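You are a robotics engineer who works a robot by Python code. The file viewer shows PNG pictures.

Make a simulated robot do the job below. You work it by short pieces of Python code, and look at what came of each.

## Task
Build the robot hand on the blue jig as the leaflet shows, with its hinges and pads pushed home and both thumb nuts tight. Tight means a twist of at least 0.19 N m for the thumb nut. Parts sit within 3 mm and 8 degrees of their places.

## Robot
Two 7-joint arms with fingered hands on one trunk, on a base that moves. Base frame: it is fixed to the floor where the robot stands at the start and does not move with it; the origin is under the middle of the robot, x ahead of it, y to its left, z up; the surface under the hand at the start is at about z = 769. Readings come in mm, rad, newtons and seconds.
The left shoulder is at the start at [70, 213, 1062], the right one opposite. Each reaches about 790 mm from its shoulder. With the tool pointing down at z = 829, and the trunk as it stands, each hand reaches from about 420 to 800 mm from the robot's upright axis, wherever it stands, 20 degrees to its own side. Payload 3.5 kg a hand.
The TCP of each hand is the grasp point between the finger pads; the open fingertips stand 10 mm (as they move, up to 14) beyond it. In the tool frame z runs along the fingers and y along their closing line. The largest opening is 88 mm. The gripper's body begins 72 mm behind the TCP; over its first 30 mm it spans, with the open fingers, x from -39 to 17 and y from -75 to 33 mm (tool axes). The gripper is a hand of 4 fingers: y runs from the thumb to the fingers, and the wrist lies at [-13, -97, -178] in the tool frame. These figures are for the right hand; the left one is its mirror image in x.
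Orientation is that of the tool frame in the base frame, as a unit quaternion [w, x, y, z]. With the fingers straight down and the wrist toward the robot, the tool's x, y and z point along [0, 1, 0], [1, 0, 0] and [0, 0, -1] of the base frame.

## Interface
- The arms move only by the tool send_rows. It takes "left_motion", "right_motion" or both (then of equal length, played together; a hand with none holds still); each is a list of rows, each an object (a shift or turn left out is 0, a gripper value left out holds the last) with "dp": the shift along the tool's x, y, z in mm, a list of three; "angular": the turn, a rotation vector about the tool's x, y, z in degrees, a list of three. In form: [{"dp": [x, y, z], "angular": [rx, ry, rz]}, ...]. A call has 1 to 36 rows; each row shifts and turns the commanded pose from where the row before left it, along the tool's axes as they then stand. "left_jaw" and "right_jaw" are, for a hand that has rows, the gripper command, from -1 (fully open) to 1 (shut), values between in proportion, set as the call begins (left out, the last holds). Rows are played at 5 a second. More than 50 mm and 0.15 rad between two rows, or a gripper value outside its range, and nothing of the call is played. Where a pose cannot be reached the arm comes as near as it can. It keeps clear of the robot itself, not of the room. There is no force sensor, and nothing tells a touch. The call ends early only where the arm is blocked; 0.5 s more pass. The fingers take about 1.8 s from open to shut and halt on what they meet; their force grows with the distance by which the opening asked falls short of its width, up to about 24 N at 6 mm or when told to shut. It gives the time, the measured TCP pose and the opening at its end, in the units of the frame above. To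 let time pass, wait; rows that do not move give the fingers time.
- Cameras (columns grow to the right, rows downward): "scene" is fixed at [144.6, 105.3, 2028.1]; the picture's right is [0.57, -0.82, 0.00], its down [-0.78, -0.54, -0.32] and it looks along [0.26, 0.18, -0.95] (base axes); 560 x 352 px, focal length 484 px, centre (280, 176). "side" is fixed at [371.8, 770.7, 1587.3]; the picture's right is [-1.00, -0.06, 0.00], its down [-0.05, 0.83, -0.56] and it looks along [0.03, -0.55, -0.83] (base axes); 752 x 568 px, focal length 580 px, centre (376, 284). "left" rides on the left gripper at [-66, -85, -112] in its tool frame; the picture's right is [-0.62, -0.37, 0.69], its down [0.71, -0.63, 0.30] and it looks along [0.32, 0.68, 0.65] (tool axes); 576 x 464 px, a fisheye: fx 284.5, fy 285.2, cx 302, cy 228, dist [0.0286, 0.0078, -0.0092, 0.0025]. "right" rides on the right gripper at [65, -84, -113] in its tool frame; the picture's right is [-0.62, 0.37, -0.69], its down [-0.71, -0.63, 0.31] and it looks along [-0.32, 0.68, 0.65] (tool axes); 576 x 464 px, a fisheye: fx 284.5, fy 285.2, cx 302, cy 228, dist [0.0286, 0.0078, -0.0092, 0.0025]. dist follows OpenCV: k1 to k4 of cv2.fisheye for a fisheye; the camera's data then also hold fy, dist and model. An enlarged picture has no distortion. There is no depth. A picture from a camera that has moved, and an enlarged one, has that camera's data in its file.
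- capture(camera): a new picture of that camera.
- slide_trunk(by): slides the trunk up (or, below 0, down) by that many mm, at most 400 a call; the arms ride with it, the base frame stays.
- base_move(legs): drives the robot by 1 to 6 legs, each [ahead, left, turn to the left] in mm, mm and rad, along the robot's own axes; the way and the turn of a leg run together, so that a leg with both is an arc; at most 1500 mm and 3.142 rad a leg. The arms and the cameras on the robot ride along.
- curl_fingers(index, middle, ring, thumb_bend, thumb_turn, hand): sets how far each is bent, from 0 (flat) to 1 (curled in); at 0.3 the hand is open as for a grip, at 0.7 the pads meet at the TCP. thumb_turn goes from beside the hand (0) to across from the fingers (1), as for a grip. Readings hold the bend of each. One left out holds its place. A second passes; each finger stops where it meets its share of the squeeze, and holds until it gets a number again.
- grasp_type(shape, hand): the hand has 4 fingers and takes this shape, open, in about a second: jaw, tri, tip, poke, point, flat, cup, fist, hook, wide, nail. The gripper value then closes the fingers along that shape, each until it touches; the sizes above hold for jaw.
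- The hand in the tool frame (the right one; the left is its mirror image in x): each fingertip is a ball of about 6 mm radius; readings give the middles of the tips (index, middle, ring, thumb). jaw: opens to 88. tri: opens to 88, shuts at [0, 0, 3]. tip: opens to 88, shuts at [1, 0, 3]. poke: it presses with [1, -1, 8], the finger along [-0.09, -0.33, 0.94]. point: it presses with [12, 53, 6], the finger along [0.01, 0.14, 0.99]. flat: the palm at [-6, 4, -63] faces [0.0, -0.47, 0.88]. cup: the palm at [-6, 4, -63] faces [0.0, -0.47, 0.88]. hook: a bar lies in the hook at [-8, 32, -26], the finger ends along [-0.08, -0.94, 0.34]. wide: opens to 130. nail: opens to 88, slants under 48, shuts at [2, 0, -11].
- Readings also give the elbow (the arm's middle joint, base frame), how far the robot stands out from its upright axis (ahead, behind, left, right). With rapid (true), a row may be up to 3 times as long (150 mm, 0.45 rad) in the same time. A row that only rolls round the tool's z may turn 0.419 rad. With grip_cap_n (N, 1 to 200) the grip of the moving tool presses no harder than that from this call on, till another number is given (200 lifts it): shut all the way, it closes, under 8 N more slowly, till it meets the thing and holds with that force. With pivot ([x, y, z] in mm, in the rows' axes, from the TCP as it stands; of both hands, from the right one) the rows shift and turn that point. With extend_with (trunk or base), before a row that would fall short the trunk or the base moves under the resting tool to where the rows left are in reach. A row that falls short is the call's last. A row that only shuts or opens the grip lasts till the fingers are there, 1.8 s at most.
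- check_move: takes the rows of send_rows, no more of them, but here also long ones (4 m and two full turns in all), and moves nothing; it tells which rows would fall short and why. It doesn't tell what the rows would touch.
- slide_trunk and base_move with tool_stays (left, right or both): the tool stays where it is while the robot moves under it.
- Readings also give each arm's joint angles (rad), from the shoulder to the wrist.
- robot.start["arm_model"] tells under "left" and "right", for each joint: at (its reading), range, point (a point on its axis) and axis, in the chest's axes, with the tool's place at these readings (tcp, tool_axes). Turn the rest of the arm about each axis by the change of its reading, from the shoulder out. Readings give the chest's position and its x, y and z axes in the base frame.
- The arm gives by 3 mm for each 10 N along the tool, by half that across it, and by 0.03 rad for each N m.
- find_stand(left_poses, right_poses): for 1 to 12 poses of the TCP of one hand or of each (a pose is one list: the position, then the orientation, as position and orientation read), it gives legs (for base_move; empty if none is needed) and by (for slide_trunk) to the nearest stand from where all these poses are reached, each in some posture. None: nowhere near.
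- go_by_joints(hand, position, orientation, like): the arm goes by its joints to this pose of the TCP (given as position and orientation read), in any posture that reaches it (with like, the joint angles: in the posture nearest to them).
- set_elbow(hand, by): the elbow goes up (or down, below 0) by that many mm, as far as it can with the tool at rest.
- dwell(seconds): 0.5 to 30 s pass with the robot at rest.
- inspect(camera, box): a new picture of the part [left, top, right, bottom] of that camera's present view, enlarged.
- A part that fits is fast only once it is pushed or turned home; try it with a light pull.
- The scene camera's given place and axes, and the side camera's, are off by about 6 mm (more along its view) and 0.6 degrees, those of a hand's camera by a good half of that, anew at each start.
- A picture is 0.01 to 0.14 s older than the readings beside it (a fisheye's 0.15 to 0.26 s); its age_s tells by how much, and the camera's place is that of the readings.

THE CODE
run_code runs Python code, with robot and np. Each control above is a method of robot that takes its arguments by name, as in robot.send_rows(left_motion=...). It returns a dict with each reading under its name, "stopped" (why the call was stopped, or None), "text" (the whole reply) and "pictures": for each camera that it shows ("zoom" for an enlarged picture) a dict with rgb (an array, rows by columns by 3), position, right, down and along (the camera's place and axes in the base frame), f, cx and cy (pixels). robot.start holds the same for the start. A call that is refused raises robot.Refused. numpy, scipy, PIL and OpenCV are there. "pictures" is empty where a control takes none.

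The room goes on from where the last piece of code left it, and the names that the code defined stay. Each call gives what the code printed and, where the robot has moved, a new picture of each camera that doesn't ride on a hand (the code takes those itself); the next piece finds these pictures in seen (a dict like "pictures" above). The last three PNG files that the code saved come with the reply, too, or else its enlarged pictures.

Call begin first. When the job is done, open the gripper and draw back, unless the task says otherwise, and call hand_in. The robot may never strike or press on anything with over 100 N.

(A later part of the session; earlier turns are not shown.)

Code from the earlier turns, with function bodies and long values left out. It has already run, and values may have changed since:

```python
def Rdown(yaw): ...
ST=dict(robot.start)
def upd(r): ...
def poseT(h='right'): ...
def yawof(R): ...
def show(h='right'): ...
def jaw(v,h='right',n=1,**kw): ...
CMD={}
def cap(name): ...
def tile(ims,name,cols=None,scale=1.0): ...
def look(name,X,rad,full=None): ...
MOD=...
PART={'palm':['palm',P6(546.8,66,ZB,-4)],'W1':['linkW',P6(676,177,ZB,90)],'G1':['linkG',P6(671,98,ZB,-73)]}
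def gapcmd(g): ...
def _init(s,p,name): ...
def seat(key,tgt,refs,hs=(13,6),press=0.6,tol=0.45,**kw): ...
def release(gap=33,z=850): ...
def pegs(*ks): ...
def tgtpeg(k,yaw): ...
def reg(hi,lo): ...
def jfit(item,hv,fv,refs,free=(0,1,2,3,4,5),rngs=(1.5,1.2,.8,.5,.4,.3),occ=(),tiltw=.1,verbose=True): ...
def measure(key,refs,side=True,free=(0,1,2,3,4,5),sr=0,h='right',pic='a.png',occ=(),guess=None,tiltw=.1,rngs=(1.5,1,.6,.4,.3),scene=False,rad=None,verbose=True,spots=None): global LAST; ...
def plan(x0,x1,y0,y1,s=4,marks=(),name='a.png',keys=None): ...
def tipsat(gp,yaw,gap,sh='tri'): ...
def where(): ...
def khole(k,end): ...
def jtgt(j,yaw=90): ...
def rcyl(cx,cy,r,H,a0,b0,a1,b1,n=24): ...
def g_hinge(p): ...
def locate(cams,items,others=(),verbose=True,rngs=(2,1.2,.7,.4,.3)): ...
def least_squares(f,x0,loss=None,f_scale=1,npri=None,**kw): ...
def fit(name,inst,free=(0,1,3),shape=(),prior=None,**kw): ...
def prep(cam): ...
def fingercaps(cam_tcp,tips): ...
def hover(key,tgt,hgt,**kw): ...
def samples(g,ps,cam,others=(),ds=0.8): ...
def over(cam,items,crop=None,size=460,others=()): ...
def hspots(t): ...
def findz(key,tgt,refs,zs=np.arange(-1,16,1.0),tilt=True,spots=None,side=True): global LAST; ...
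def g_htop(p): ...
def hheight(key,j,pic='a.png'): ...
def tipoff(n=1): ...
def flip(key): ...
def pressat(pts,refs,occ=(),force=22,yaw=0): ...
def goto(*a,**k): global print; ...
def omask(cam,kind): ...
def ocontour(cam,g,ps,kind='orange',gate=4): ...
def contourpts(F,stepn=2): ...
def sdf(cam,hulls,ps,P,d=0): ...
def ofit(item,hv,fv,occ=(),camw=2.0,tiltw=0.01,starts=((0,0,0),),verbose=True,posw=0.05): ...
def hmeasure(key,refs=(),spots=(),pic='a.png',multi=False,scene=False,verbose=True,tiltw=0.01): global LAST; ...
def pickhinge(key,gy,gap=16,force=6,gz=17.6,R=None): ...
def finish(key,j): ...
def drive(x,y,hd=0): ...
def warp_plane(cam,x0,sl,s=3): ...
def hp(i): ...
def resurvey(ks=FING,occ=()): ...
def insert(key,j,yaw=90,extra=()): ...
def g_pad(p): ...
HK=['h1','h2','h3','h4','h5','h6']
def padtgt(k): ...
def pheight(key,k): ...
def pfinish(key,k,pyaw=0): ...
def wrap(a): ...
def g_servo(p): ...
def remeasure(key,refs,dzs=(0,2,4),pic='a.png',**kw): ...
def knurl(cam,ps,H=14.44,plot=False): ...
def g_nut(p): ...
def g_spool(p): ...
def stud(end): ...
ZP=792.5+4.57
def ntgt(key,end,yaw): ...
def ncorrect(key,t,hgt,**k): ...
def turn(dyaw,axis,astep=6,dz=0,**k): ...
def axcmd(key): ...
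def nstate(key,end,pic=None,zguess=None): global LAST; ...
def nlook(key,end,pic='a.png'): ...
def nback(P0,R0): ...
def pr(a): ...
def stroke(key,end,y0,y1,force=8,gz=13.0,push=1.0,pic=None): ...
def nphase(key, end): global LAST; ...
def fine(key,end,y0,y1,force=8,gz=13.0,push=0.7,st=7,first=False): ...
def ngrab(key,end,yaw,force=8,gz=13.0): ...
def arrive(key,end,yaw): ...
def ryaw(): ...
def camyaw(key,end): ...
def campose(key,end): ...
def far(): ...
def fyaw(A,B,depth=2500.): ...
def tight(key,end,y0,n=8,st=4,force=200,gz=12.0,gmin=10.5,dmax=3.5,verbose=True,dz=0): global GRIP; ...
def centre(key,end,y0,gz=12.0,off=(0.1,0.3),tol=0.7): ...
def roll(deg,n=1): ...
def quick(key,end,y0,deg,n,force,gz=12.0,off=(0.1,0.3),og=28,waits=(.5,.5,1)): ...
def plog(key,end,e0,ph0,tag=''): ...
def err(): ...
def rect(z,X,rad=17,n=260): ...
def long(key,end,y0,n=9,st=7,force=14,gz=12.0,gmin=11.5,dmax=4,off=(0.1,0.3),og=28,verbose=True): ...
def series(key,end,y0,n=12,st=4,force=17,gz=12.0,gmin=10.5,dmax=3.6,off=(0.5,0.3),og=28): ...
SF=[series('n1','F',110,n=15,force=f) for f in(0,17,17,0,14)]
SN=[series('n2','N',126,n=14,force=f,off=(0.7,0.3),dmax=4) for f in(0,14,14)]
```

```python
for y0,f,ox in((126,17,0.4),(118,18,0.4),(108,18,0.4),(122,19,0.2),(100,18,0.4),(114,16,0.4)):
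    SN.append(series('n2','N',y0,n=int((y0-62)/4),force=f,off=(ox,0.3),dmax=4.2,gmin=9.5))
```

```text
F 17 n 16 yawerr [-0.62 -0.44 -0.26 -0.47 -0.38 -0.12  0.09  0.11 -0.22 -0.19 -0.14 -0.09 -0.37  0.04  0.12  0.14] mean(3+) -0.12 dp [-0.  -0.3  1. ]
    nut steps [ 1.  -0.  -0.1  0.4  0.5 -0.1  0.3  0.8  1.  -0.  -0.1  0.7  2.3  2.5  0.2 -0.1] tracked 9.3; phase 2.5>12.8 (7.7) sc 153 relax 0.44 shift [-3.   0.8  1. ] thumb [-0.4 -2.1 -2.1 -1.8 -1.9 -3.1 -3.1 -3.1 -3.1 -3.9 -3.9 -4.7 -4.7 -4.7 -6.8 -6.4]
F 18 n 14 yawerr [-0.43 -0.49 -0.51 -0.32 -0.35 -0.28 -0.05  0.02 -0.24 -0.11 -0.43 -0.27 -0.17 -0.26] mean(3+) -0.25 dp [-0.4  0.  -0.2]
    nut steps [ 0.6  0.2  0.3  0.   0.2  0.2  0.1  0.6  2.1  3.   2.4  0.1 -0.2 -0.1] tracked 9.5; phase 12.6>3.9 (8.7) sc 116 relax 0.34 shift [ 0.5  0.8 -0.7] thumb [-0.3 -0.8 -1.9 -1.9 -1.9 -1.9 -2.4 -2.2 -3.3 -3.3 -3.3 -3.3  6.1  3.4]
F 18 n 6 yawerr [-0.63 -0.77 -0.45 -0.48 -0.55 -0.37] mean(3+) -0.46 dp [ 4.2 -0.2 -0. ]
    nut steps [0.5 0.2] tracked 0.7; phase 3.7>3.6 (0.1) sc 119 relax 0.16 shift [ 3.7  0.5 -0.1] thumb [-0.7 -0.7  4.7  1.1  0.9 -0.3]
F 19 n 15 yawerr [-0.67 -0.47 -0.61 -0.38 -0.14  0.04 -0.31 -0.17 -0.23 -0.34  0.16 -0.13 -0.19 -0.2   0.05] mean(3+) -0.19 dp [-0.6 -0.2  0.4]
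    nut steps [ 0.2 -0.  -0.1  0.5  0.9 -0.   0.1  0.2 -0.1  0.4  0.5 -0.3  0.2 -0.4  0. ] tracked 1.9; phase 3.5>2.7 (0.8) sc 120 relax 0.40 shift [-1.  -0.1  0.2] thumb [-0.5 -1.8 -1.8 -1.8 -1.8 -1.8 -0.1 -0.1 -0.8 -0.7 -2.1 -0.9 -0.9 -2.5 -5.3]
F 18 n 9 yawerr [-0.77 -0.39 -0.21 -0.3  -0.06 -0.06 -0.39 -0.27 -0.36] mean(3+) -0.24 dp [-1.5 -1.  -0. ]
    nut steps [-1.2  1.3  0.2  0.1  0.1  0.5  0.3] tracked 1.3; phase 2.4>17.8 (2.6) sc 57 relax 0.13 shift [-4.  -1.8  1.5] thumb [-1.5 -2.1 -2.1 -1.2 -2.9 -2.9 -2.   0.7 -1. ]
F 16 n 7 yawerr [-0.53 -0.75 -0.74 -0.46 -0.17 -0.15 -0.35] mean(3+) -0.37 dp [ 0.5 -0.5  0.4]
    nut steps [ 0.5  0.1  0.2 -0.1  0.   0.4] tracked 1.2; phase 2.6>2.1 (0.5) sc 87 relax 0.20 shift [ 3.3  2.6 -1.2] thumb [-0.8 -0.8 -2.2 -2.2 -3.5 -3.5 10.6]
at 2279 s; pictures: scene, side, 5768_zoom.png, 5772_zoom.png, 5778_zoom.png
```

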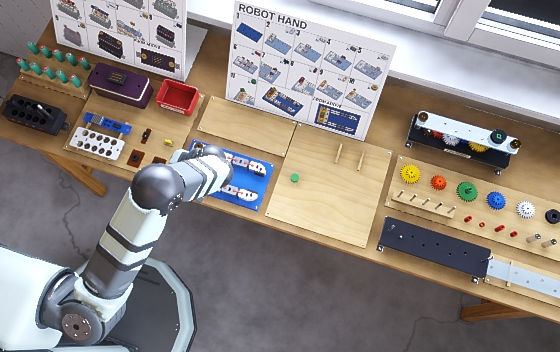

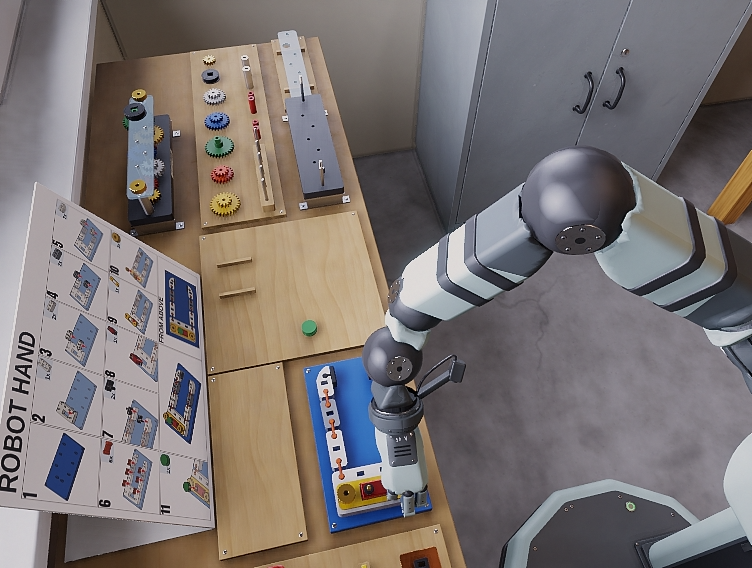

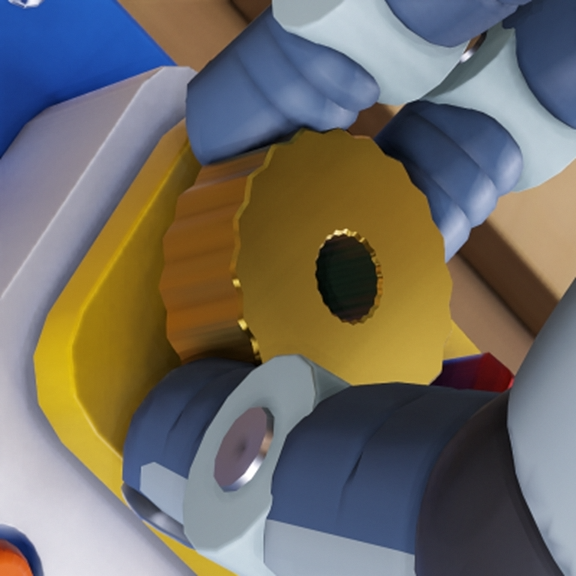

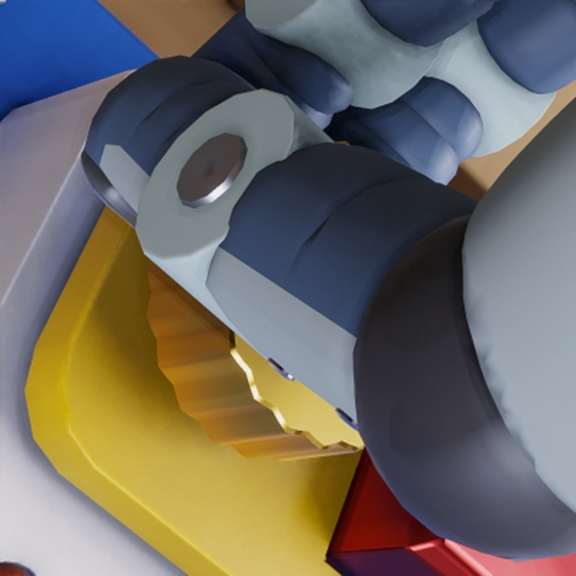

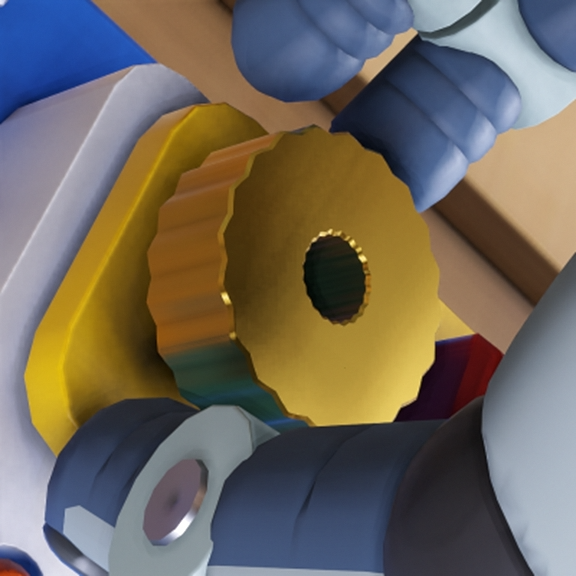

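```python
for y0,f,ox in((126,19,0.4),(120,20,0.3),(128,18,0.5),(116,19,0.4),(124,20,0.4)):
    SN.append(series('n2','N',y0,n=int((y0-62)/4),force=f,off=(ox,0.3),dmax=4.0,gmin=9.0))
```

```text
F 19 n 10 yawerr [-0.57 -0.66 -0.57 -0.44 -0.23 -0.35 -0.36 -0.19 -0.07 -0.4 ] mean(3+) -0.33 dp [ 0.1  0.8 -0.1]
    nut steps [0.1 0.  0.1 0.4 0.6 0.2 0.4 0.  0.1] tracked 2.0; phase 1.9>2.0 (-0.1) sc 101 relax 0.13 shift [ 1.9  6.3 -4.5] thumb [ 0.6 -0.2 -0.2 -0.2 -0.6  1.   0.3 -1.1 -1.1 11.6]
F 20 n 8 yawerr [-0.51 -0.36 -0.53 -0.43 -0.19 -0.21  0.13 -0.16] mean(3+) -0.23 dp [ 1.5  1.1 -1.8]
    nut steps [ 0.9  1.  -0.7  0.8 -0.1  0.4 -4.4] tracked -2.2; phase 2.0>2.3 (-0.3) sc 144 relax 0.60 shift [ 0.4  4.4 -2.3] thumb [ 0.2 -1.3 -2.  -2.  -2.  -2.  -2.  11.7]
F 18 n 16 yawerr [-0.5  -0.39 -0.29 -0.25 -0.42 -0.1  -0.44 -0.2  -0.06 -0.41 -0.04 -0.36  0.08 -0.15 -0.19  0.12] mean(3+) -0.19 dp [-1.   0.5 -0.1]
    nut steps [ 0.3  0.5  0.6  0.  -0.5  0.5 -0.1  0.1 -0.   0.2 -0.2  0.2  0.4 -0.2 -0.3  0.1] tracked 1.5; phase 2.0>1.1 (0.9) sc 125 relax 0.64 shift [-1.6  0.5 -1.1] thumb [-2.  -3.3  1.  -0.5 -0.5 -0.9 -1.1 -1.9 -0.6  0.6  0.6 -0.6 -2.1 -1.1 -1.4 -4.7]
F 19 n 7 yawerr [-0.33 -0.71 -0.42 -0.3  -0.16 -0.01 -0.27] mean(3+) -0.23 dp [0.7 1.7 0.1]
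    nut steps [-0.2 -0.1  0.2  0.1 -0.   0.3] tracked 0.3; phase 0.6>2.4 (-1.8) sc 127 relax 0.26 shift [0.7 1.3 0.8] thumb [-1.6 -1.6 -2.  -2.  -2.  -1.  11.1]
F 20 n 11 yawerr [-0.67 -0.44 -0.32 -0.21 -0.15 -0.15  0.11 -0.18  0.1   0.17 -0.29] mean(3+) -0.10 dp [ 2.7  0.3 -0.7]
    nut steps [0.5 0.6 0.1 0.2] tracked 1.4; phase 2.7>5.5 (-2.9) sc 19 relax 0.29 shift [-7.7 -3.9  4.2] thumb [-1.  -2.  -2.  -2.  -2.  -2.  -2.7 -3.8 -3.8 -3.8 10.7]
at 2373 s; pictures: scene, side, 6087_zoom.png, 6091_zoom.png, 6097_zoom.png
```

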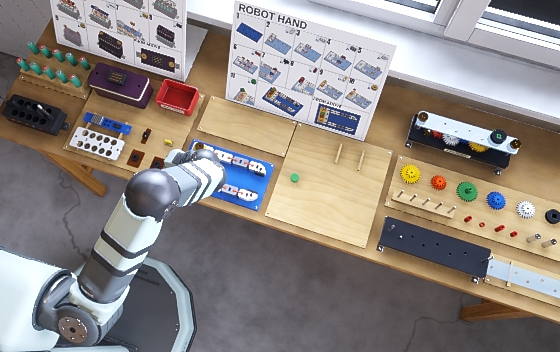

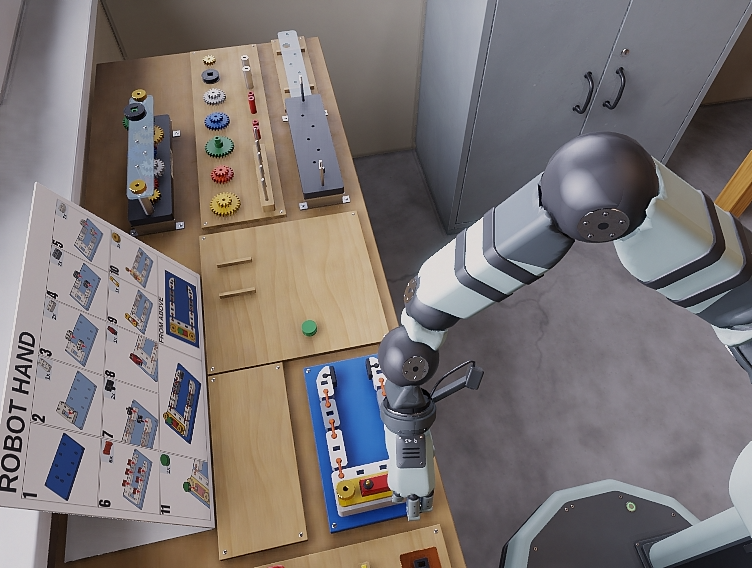

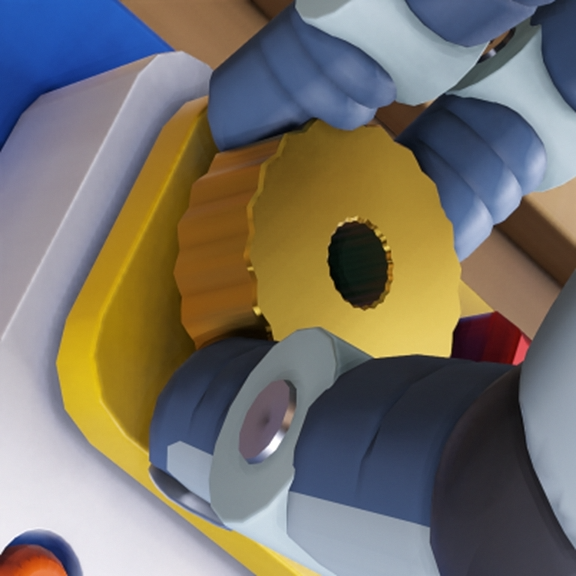

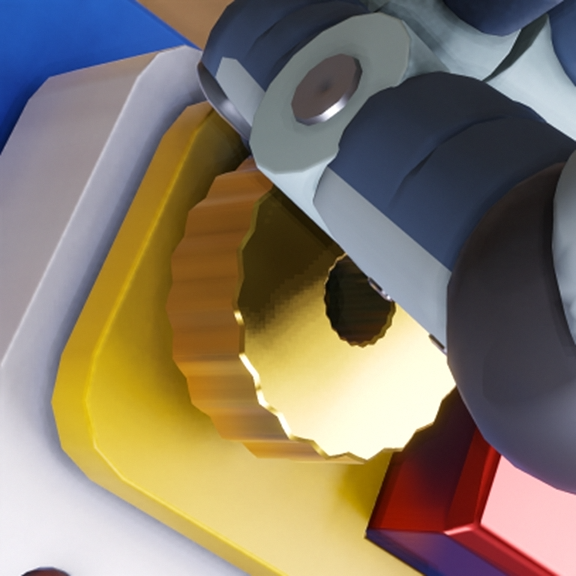

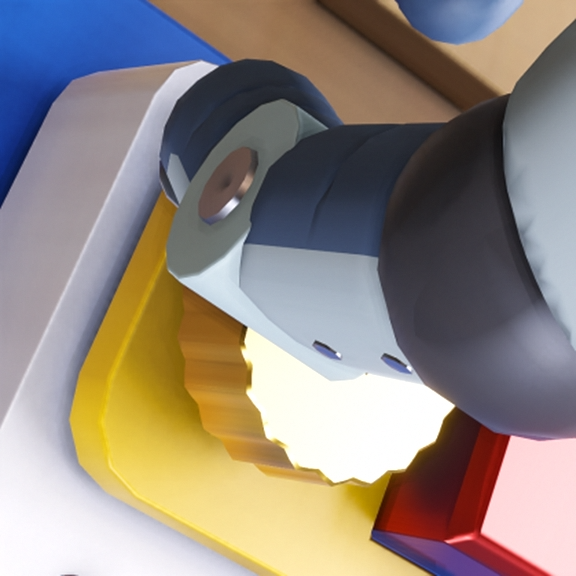

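```python
print(np.round(ST['right_fingertips'],1),ST['right_bend'],'cmd',CMD['right'][0],'is',poseT()[0],*[np.round(x,2) for x in err()])
s=look('side',[522,415,795],75);c=cap('right');z=look('right',[490,425,795],55,c)
tile([over(s,[PART['palm']],crop=([522,415,795],75),size=700),over(z,[],crop=([490,425,795],55),size=700)],'a.png')
```

```text
[[  7.3  19.8   3.3]
 [ -7.3  20.4   3. ]
 [-21.4  -6.3 -46. ]
 [  5.9 -10.3  -0.1]] [0.57, 0.57, 0.95, 0.63, 0.89] cmd [482.49 439.34 809.14] is [474.92 449.92 815.  ] [10.05  8.43 -6.67] [-0.5  -0.32  0.58]
at 2373 s; pictures: a.png
```

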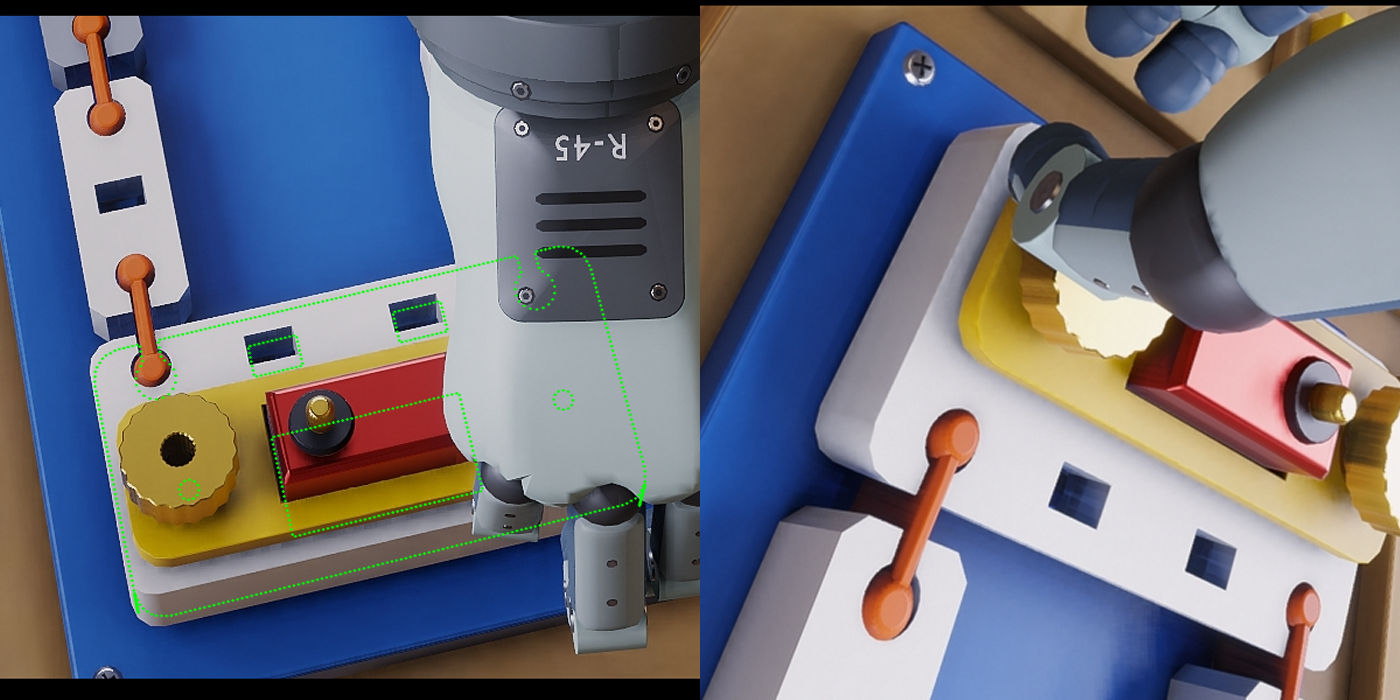

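```python
R=CMD['right'][1]
goto(dP=R@[10,9,-3],step=2.5,settle=2);print(*[np.round(x,2) for x in err()],np.round(ST['right_fingertips'][3],1))
for i in range(4):
    e,_=err();th=np.array(ST['right_fingertips'][3])
    if np.hypot(e[0],e[1])<1.8 and th[1]<-19: break
    goto(dP=R@[3,5,0],step=2,settle=2);print(*[np.round(x,2) for x in err()],np.round(ST['right_fingertips'][3],1))
s=look('side',[522,415,795],75);c=cap('right');z=look('right',[490,425,795],55,c)
tile([over(s,[PART['palm']],crop=([522,415,795],75),size=700),over(z,[],crop=([490,425,795],55),size=700)],'a.png');show()
```

```text
[ 1.23 -0.27  1.66] [ 0.04 -0.8   0.74] [  0.2 -22.    2.3]
T [474.79 449.85 810.6 ] yaw 79.27 tilt [-0.07 -0.81] gap 29.5 t 2375.5
at 2376 s; pictures: scene, side, a.png
```

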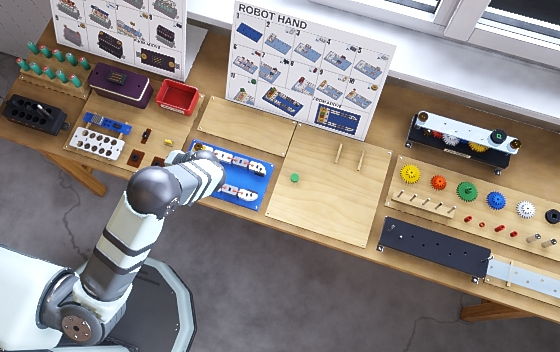

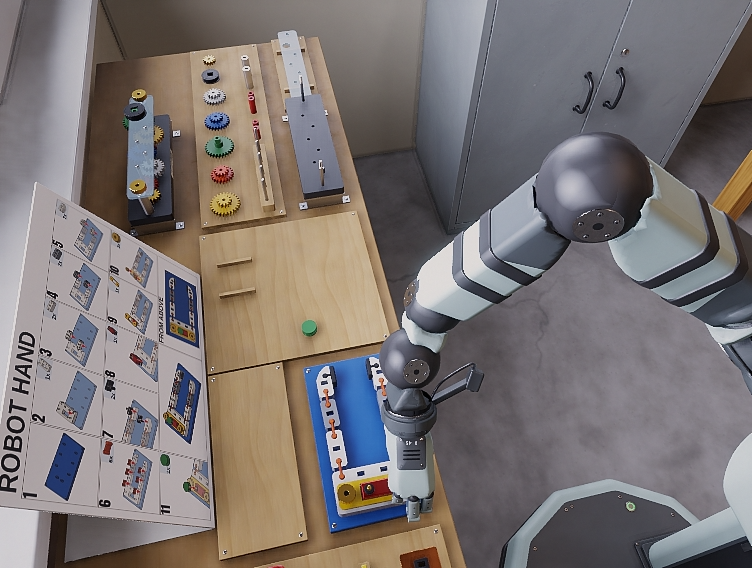

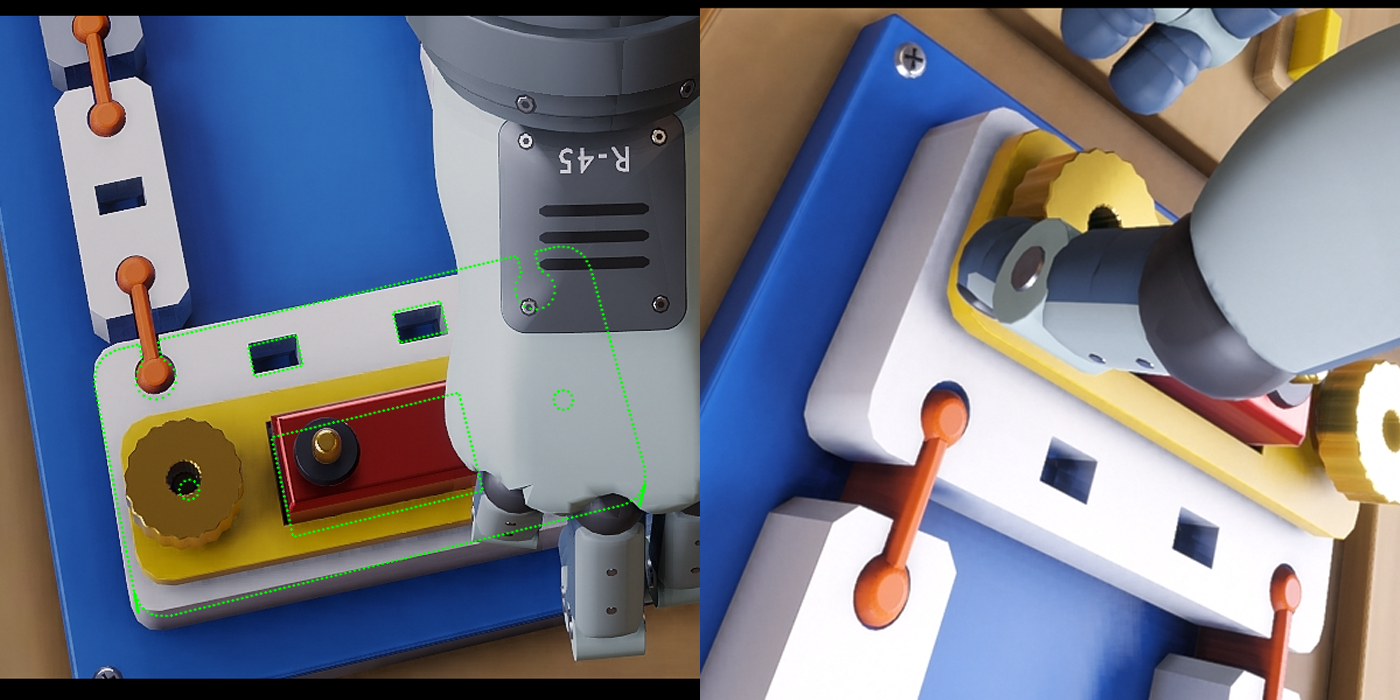

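```python
goto(dP=[0,0,24],step=6);goto([None,None,852])
goto([500,380,850],40)
PART['n2'][1][2]=ZP-0.5
P0,R0=nlook('n2','N','b.png')
goto([500,150,880],0)
vs=resurvey(['palm','W1','W2','G1','G2','tA','tB'],occ=HK+['plate','servo','n1','n2','p1','p2'])
tile([over(v,[PART[k] for k in('palm','W1','W2','G1','G2','tA','tB')],crop=([521,y,789],55),size=600) for v,y in zip(vs,(400,300,440))],'a.png')
```

```text
n2 pose [481.82 438.78 796.56  11.21   0.24   0.19] height -0.51 off stud [-0.19 -0.  ] [('right', 229, 216), ('side', 230, 151)] plate [522.32 437.59 792.11  88.95   0.17  -0.1 ] palm [521.69 411.03 771.5  -90.87]
palm [521.69 411.03 771.5  -90.87] [('side', 535, 521), ('side', 612, 592)]
W1 [564.   369.71 771.5   90.01] [('side', 331, 324), ('side', 100, 99), ('side', 211, 204)]
W2 [479.48 369.73 771.5  -89.72] [('side', 320, 314), ('side', 202, 195), ('side', 94, 94)]
G1 [564.05 316.88 771.5  -88.14] [('side', 119, 117), ('side', 308, 302)]
G2 [480.02 316.98 771.5  -90.02] [('side', 293, 286)]
tA [479.76 267.94 771.5  -91.94] [('side', 276, 261)]
tB [564.18 268.08 771.5  -89.7 ] [('side', 311, 296)]
at 2385 s; pictures: scene, side, b.png, a.png
```

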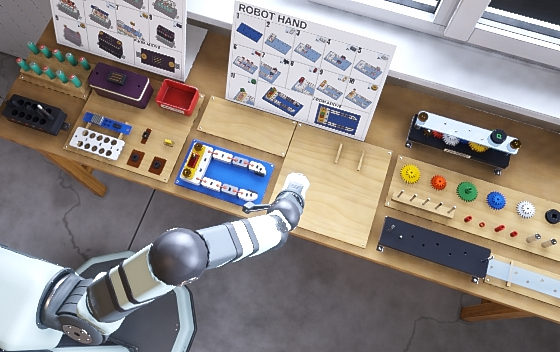

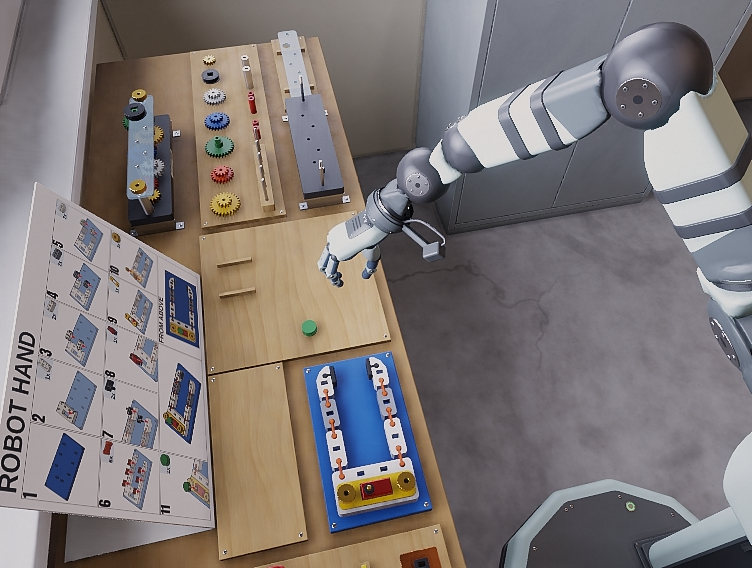

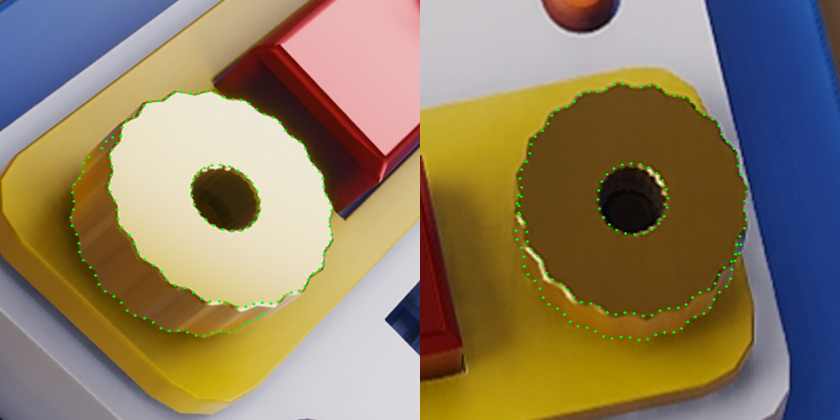

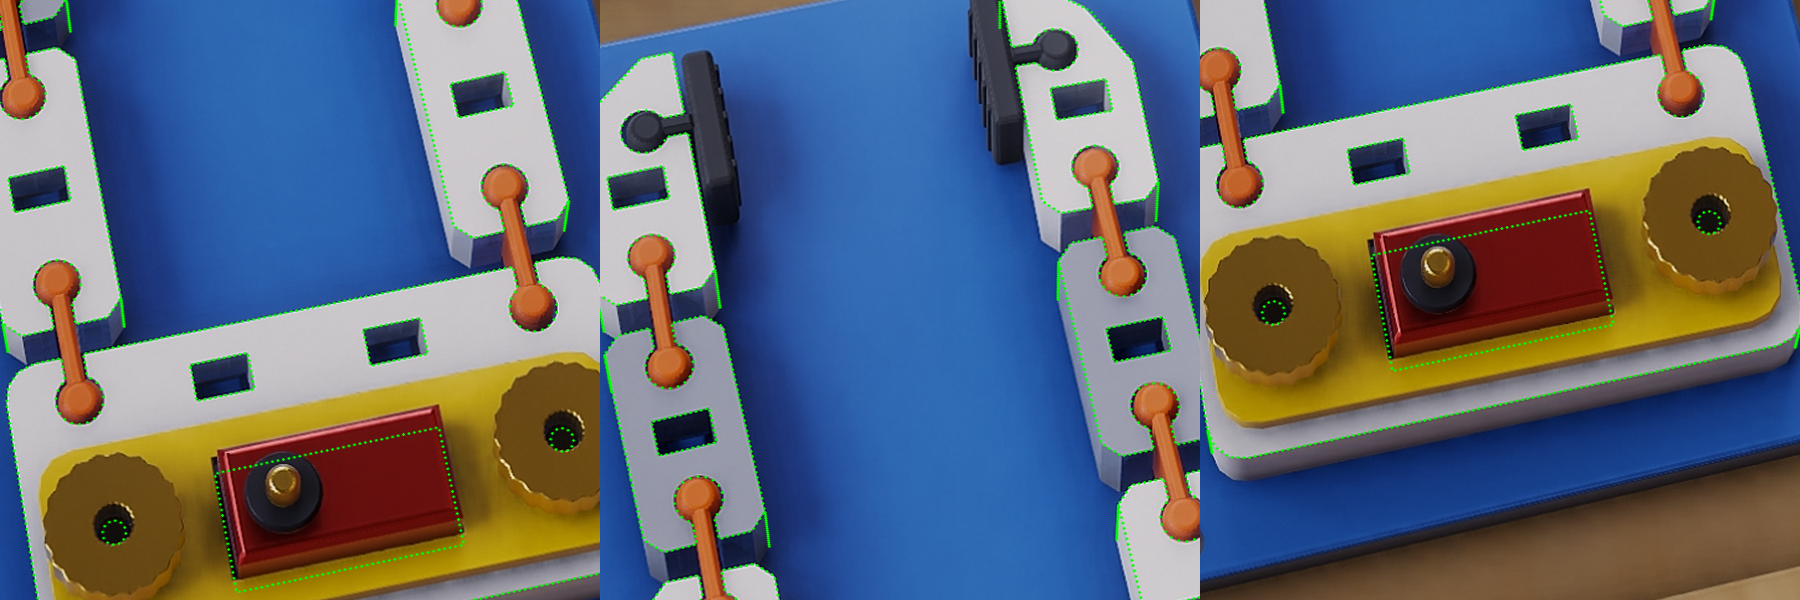

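```python
def saferelease(og=28):
    T=np.array(ST['right_fingertips']);e,_=err()
    if T[3,0]>7.5 or T[3,1]-e[1]*0>-9:
        print('    thumb slipped round: safe release');R=CMD['right'][1]
        upd(robot.curl_fingers(index=.52,middle=.52,thumb_bend=ST['right_bend'][3],hand='right'))
        goto(dP=R@[11,0,-1],step=3,settle=2);jaw(gapcmd(og));upd(robot.dwell(seconds=.5));e,_=err()
        if np.hypot(*e[:2])>3.5 or ST['right_fingertips'][3][1]>-18: raise RuntimeError('still caught')
        goto(dP=R@[-11,0,1],step=4,settle=2);return True
    jaw(gapcmd(og));upd(robot.dwell(seconds=.7));return False
def series(key,end,y0,n=12,st=4,force=17,gz=12.0,gmin=10.5,dmax=3.6,off=(0.5,0.3),og=28):
    a=centre(key,end,y0,gz,off,tol=.6);ax=axcmd(key);c=cap('right');p0=c.tcp[0]-CMD['right'][0]
    if force: jaw(1,grip_cap_n=force);upd(robot.dwell(seconds=.5))
    L=[];ph=a['nyaw'];D=[]
    for i in range(1,n+1):
        turn(-st,ax);c=cap('right');P,R=c.tcp;dp=R.T@(P-CMD['right'][0]-p0);y=yawof(CMD['right'][1])
        L.append((y,yawof(R)-y,*dp,ST['right_fingertips'][3][0],ST['right_finger_gap']))
        if force:
            p,_,sc=nphase(key,end)
            if sc>70: D.append((ph-p+6)%18-6);ph=p
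            else: D.append(np.nan)
            if ST['right_finger_gap']<gmin or np.hypot(*dp[:2])>dmax or L[-1][5]>4.5: break
    c1=cap('right');sl=saferelease(og);c2=cap('right');b=nstate(key,end);L=np.array(L)
    print('F',force,'n',len(L),'yawerr',np.round(L[:,1],2),'dp',np.round(L[:,2:5].mean(0),1))
    if force: print('    nut steps',np.round(D,1),'tracked %.1f; phase %.1f>%.1f (%.1f) sc %.0f relax %.2f shift'%(np.nansum(D),a['nyaw'],b['nyaw'],(a['nyaw']-b['nyaw']+3)%18-3,b['sc'],np.nan if sl else yawof(c1.tcp[1])-yawof(c2.tcp[1])),np.round(c1.tcp[1].T@(c1.tcp[0]-c2.tcp[0]),1),'thumb',L[:,5])
    return L
goto([500,330,865],60);print(arrive('n2','N',126))
for y0,f,ox in((126,16,0.6),(128,17,0.6)):
    SN.append(series('n2','N',y0,n=int((y0-62)/4),force=f,off=(ox,0.3),dmax=3.6,gmin=10))
```

```text
{'h': np.float64(-0.9652544448503022), 'ph': np.float64(11.89789999970111), 'yaw': np.float64(124.94816006092857), 'off': array([-0.08,  0.12, 13.65]), 'sc': np.float64(141.33515373028092), 'e': array([ 1.08,  0.16, -1.37]), 'nyaw': np.float64(10.84606006062969)}
F 16 n 4 yawerr [-0.63 -0.58 -0.37 -0.5 ] dp [-0.3 -1.3  0.8]
    nut steps [-0.2  0.1  0.5  0.4] tracked 0.8; phase 11.1>10.8 (0.3) sc 136 relax 0.10 shift [ 2.2 -0.5  1.3] thumb [-2.4 -2.4 -2.8  4.7]
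F 17 n 5 yawerr [-0.51 -0.41 -0.36 -0.54 -0.43] dp [2.  0.6 1. ]
    nut steps [-0.2 -0.2  0.6  0.7  nan] tracked 0.9; phase 10.8>11.0 (-0.2) sc 143 relax 0.17 shift [3.2 1.  0.4] thumb [-1.3 -2.1 -2.1  4.4  2. ]
at 2418 s; pictures: scene, side, 6225_zoom.png, 6232_zoom.png, 6233_zoom.png
```

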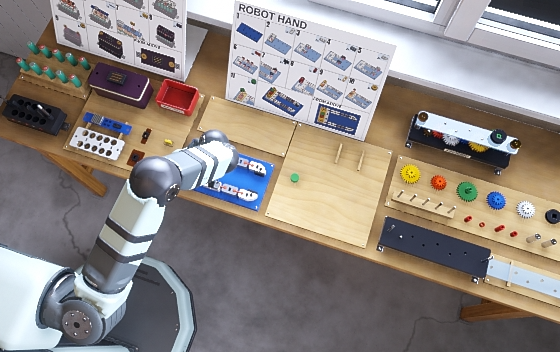

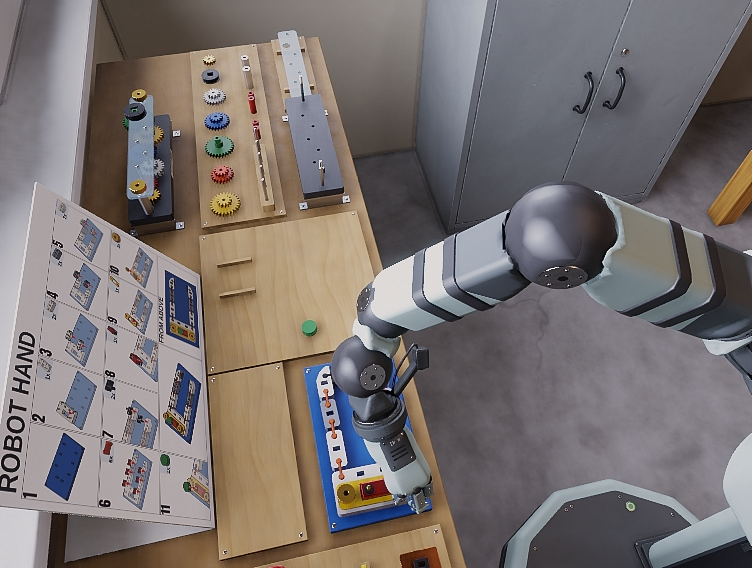

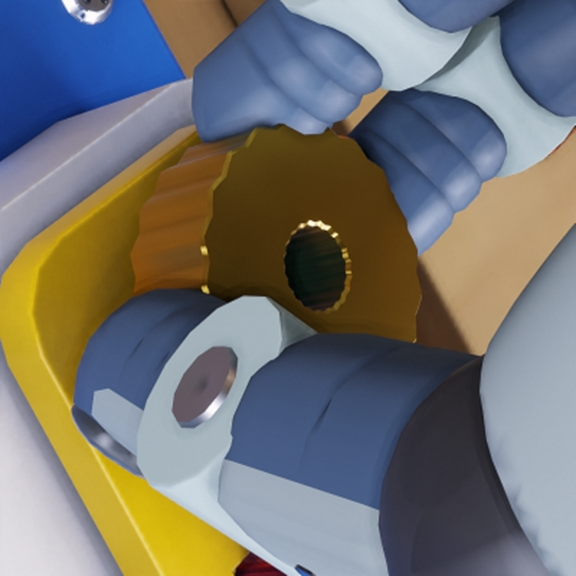

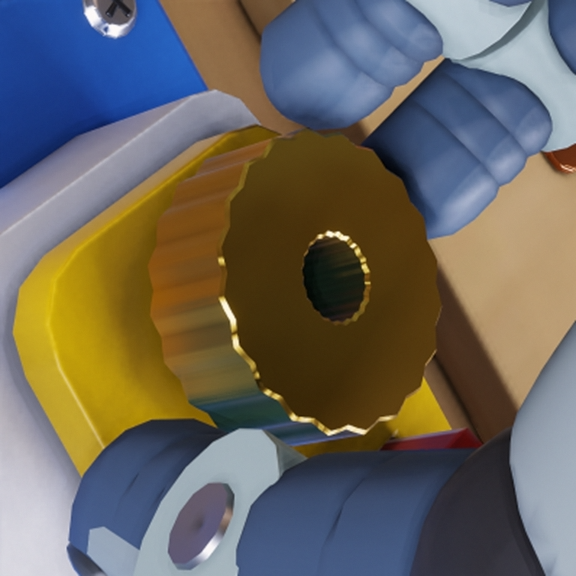

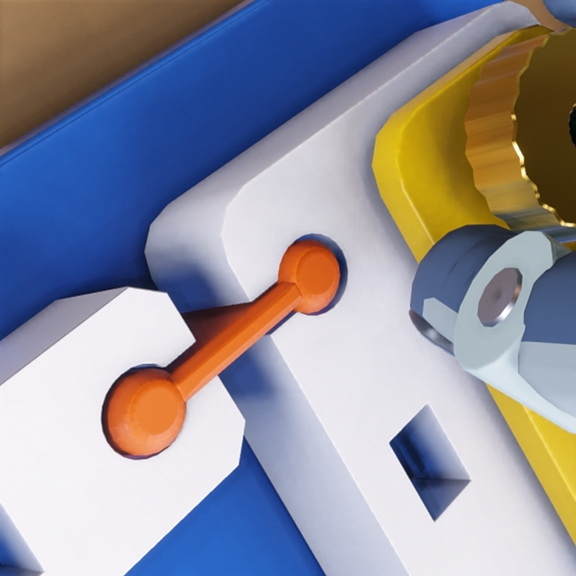

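```python
for y0,f,ox in((117,16,0.7),(134,16,0.7),(110,16,0.7),(102,16,0.7)):
    SN.append(series('n2','N',y0,n=int((y0-62)/4),force=f,off=(ox,0.3),dmax=3.6,gmin=10))
```

```text
thumb slipped round: safe release
F 16 n 7 yawerr [-0.73 -0.5  -0.36 -0.52 -0.35 -0.27 -0.54] dp [ 1.4 -0.5 -0.4]
    nut steps [ 0.7 -0.2 -0.2  0.5  0.2  0.4  nan] tracked 1.5; phase 11.4>11.9 (-0.6) sc 132 relax nan shift [4.1 1.1 0.9] thumb [-0.3 -1.3 -1.3 -1.3 -1.3  0.4  9.9]
F 16 n 7 yawerr [-0.54 -0.81 -0.57 -0.45 -0.16 -0.03 -0.52] dp [ 1.5 -0.2 -0.5]
    nut steps [-0.4  0.1  0.1  0.3  1.   0.4  nan] tracked 1.5; phase 11.7>14.0 (-2.3) sc 36 relax 0.26 shift [ 2.2  1.1 -0.6] thumb [-1.3 -2.2 -2.2 -3.1 -3.1 -3.1  5.2]
F 16 n 12 yawerr [-0.78 -0.39 -0.18 -0.27  0.04 -0.28 -0.37 -0.31 -0.11  0.02 -0.34  0.14] dp [ 0.5  0.1 -0.6]
    nut steps [ 0.3 -0.1  0.   0.1  0.1  0.2 -0.   0.  -0.   0.2  0.3 -0.2] tracked 1.0; phase 10.9>10.9 (0.0) sc 168 relax 0.73 shift [-1.2  0.1  0.4] thumb [-0.3 -0.4 -0.4 -0.4 -0.4 -0.9  0.3  0.8 -1.  -1.8 -1.8 -3.1]
F 16 n 10 yawerr [-0.29 -0.23 -0.52 -0.59 -0.52 -0.19 -0.4  -0.2  -0.05  0.02] dp [0.5 0.6 0.9]
    nut steps [ 0.2  0.1 -0.2  0.   0.1  0.3  0.5  0.1 -0.3  0.1] tracked 1.0; phase 10.9>10.6 (0.3) sc 156 relax 0.68 shift [-1.9  0.9 -1.7] thumb [-0.1 -2.  -3.2 -2.1 -3.  -3.  -3.  -3.  -3.  -3.9]
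at 2486 s; pictures: scene, side, 6467_zoom.png, 6471_zoom.png, 6478_zoom.png
```

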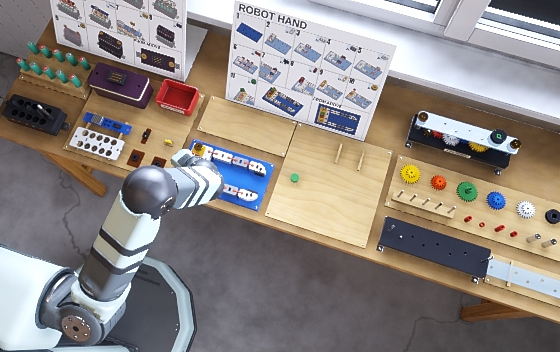

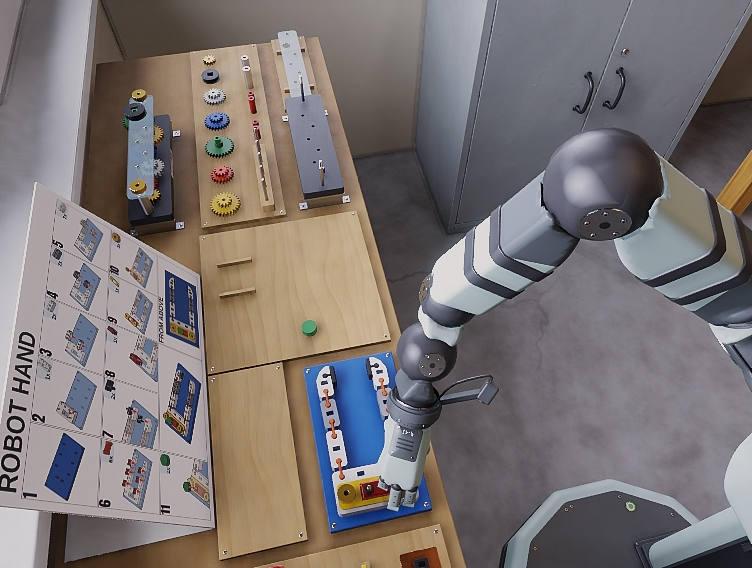

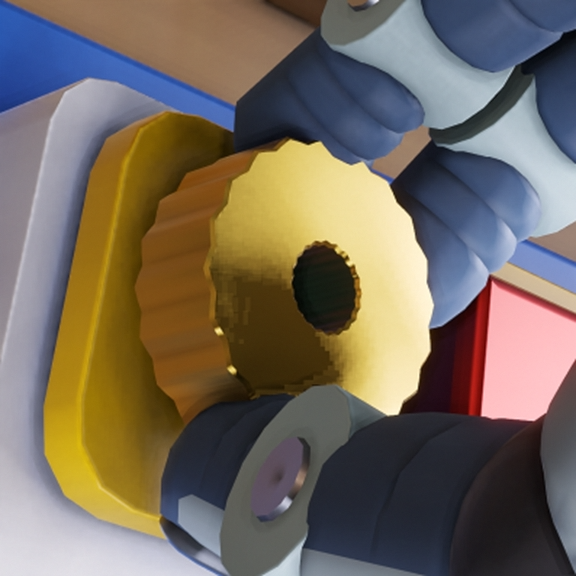

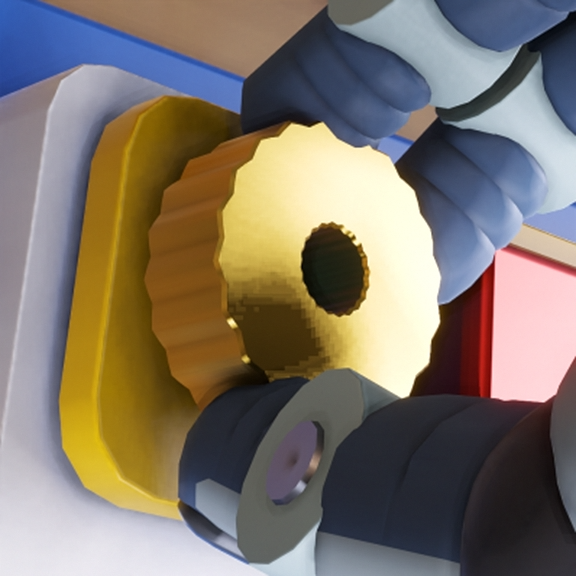

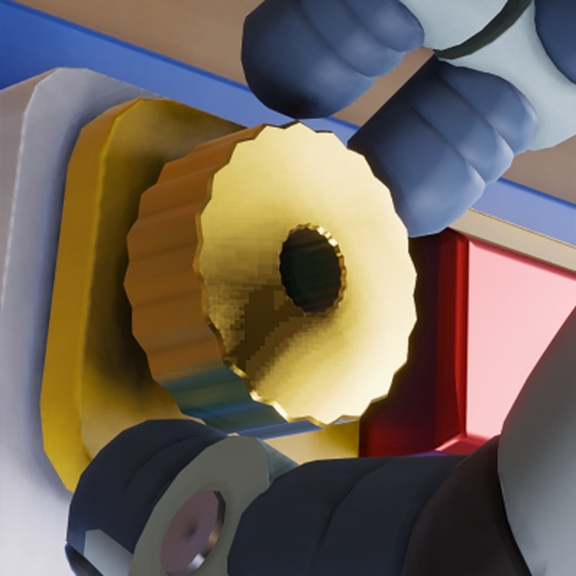

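```python
print(MOD['servo'][1],PART['servo'][1],stud('N'),stud('F'))
for end,ys in(('N',(62,66,70,78,90)),('F',(47,50,55,62,70,90,110))):
    for y in ys:
        R=Rdown(y);T=np.array([[7.8,12,0],[-7.6,12,0],[-3,-15.5,0]])@R.T+stud(end)
        print(end,y,np.round(T[:,:2]-PART['servo'][1][:2],1).tolist())
```

```text
{'L': np.float64(39.9708726198057), 'W': np.float64(19.874263747059484), 'zb': np.float64(1.6223693968160988), 'FL': np.float64(53.90764849562576), 'FW': np.float64(18.510426380012174), 'f0': np.float64(18.270556749154732), 'f1': np.float64(20.344053334611583), 'r0': np.float64(20.345517964456782), 'H': np.float64(35.90223611249638), 'c': 1.2, 'sx': np.float64(10.0220425610252), 'sr': np.float64(2.5834883410246072), 'st': np.float64(1.9029138355193733), 'sh': np.float64(44.36085421943006), 'br': np.float64(6.980681910145062), 'bh': np.float64(36.14276341307463)} [523.   437.99 771.5   -0.83   0.     0.  ] [482.   438.79 805.11] [562.19 437.57 805.11]
N 62 [[-42.3, 15.1], [-28.7, 7.8], [-45.6, -14.3]]
N 66 [[-43.2, 14.9], [-29.2, 8.7], [-44.6, -14.6]]
N 70 [[-44.2, 14.7], [-29.8, 9.5], [-43.5, -14.8]]
N 78 [[-46.1, 14.2], [-31.1, 11.0], [-41.3, -15.0]]
N 90 [[-48.8, 12.8], [-33.4, 12.8], [-38.0, -14.7]]
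F 47 [[41.7, 13.7], [52.9, 3.2], [30.8, -13.8]]
F 50 [[40.9, 13.8], [52.7, 3.9], [31.5, -14.2]]
F 55 [[39.7, 13.9], [52.3, 5.0], [32.8, -14.8]]
F 62 [[37.9, 13.8], [51.5, 6.6], [34.6, -15.5]]
F 70 [[36.0, 13.5], [50.4, 8.3], [36.7, -16.0]]
F 90 [[31.4, 11.6], [46.8, 11.6], [42.2, -15.9]]
F 110 [[27.8, 8.2], [42.2, 13.5], [47.3, -14.0]]
at 2486 s; pictures: none, as the robot has not moved
```

```python
def gauge(key,end,y0,y1,base,force=16,st=4,off=(0.7,0.3),thr=0.5,og=28):
    a=centre(key,end,y0,12.0,off,tol=.6);ax=axcmd(key);c=cap('right');p0=c.tcp[0]-CMD['right'][0]
    jaw(1,grip_cap_n=force);upd(robot.dwell(seconds=.5));L=[];ph=a['nyaw'];D=[]
    for i in range(int((y0-y1)/st)):
        turn(-st,ax);c=cap('right');P,R=c.tcp;dp=R.T@(P-CMD['right'][0]-p0);y=yawof(CMD['right'][1]);L.append((y,yawof(R)-y-base,*dp,ST['right_fingertips'][3][0],ST['right_finger_gap']))
        p,_,sc=nphase(key,end)
        if sc>70: D.append((ph-p+6)%18-6);ph=p
        else: D.append(np.nan)
        if ST['right_finger_gap']<10 or np.hypot(*dp[:2])>3.6 or L[-1][5]>4.5: break
        if L[-1][1]>thr and not D[-1]>1.2: break
    c1=cap('right');sl=saferelease(og);c2=cap('right');b=nstate(key,end);L=np.array(L);rel=np.nan if sl else yawof(c1.tcp[1])-yawof(c2.tcp[1])
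    print('F',force,'%d>%d'%(y0,L[-1,0]),'wind',np.round(L[:,1],2),'nut',np.round(D,1),'moved %.1f sc %.0f'%((a['nyaw']-b['nyaw']+3)%18-3,b['sc']),'relax %.2f = %.2f Nm shift'%(rel,np.radians(rel)/.03),np.round(c1.tcp[1].T@(c1.tcp[0]-c2.tcp[0]),1),'thumb',L[-1,5])
for y0 in(110,106,110): gauge('n2','N',y0,73,-0.53,thr=.45)
```

```text
F 16 110>74 wind [-0.05  0.   -0.1  -0.02  0.27  0.29  0.28  0.29  0.17] nut [ 0.6 -0.1  0.3  0.   0.2  0.3 -0.2  0.5 -0.4] moved 0.7 sc 151 relax 0.31 = 0.18 Nm shift [-0.8 -1.3 -0.7] thumb 0.0
F 16 106>74 wind [-0.21  0.12  0.19  0.12  0.43  0.25  0.38  0.34] nut [-0.1 -0.1  0.2  0.3  0.2 -0.2  0.3 -0.2] moved -0.3 sc 145 relax 0.29 = 0.17 Nm shift [ 0.  -0.3  0.6] thumb -2.4
    thumb slipped round: safe release
F 16 110>82 wind [-0.13  0.19 -0.15 -0.12 -0.    0.16 -0.12] nut [-0.4  0.5  0.5 -0.4  0.3  0.2  nan] moved 0.3 sc 150 relax nan = nan Nm shift [ 4.5  3.3 -0.2] thumb 11.2
at 2536 s; pictures: scene, side, 6626_zoom.png, 6630_zoom.png, 6641_zoom.png
```

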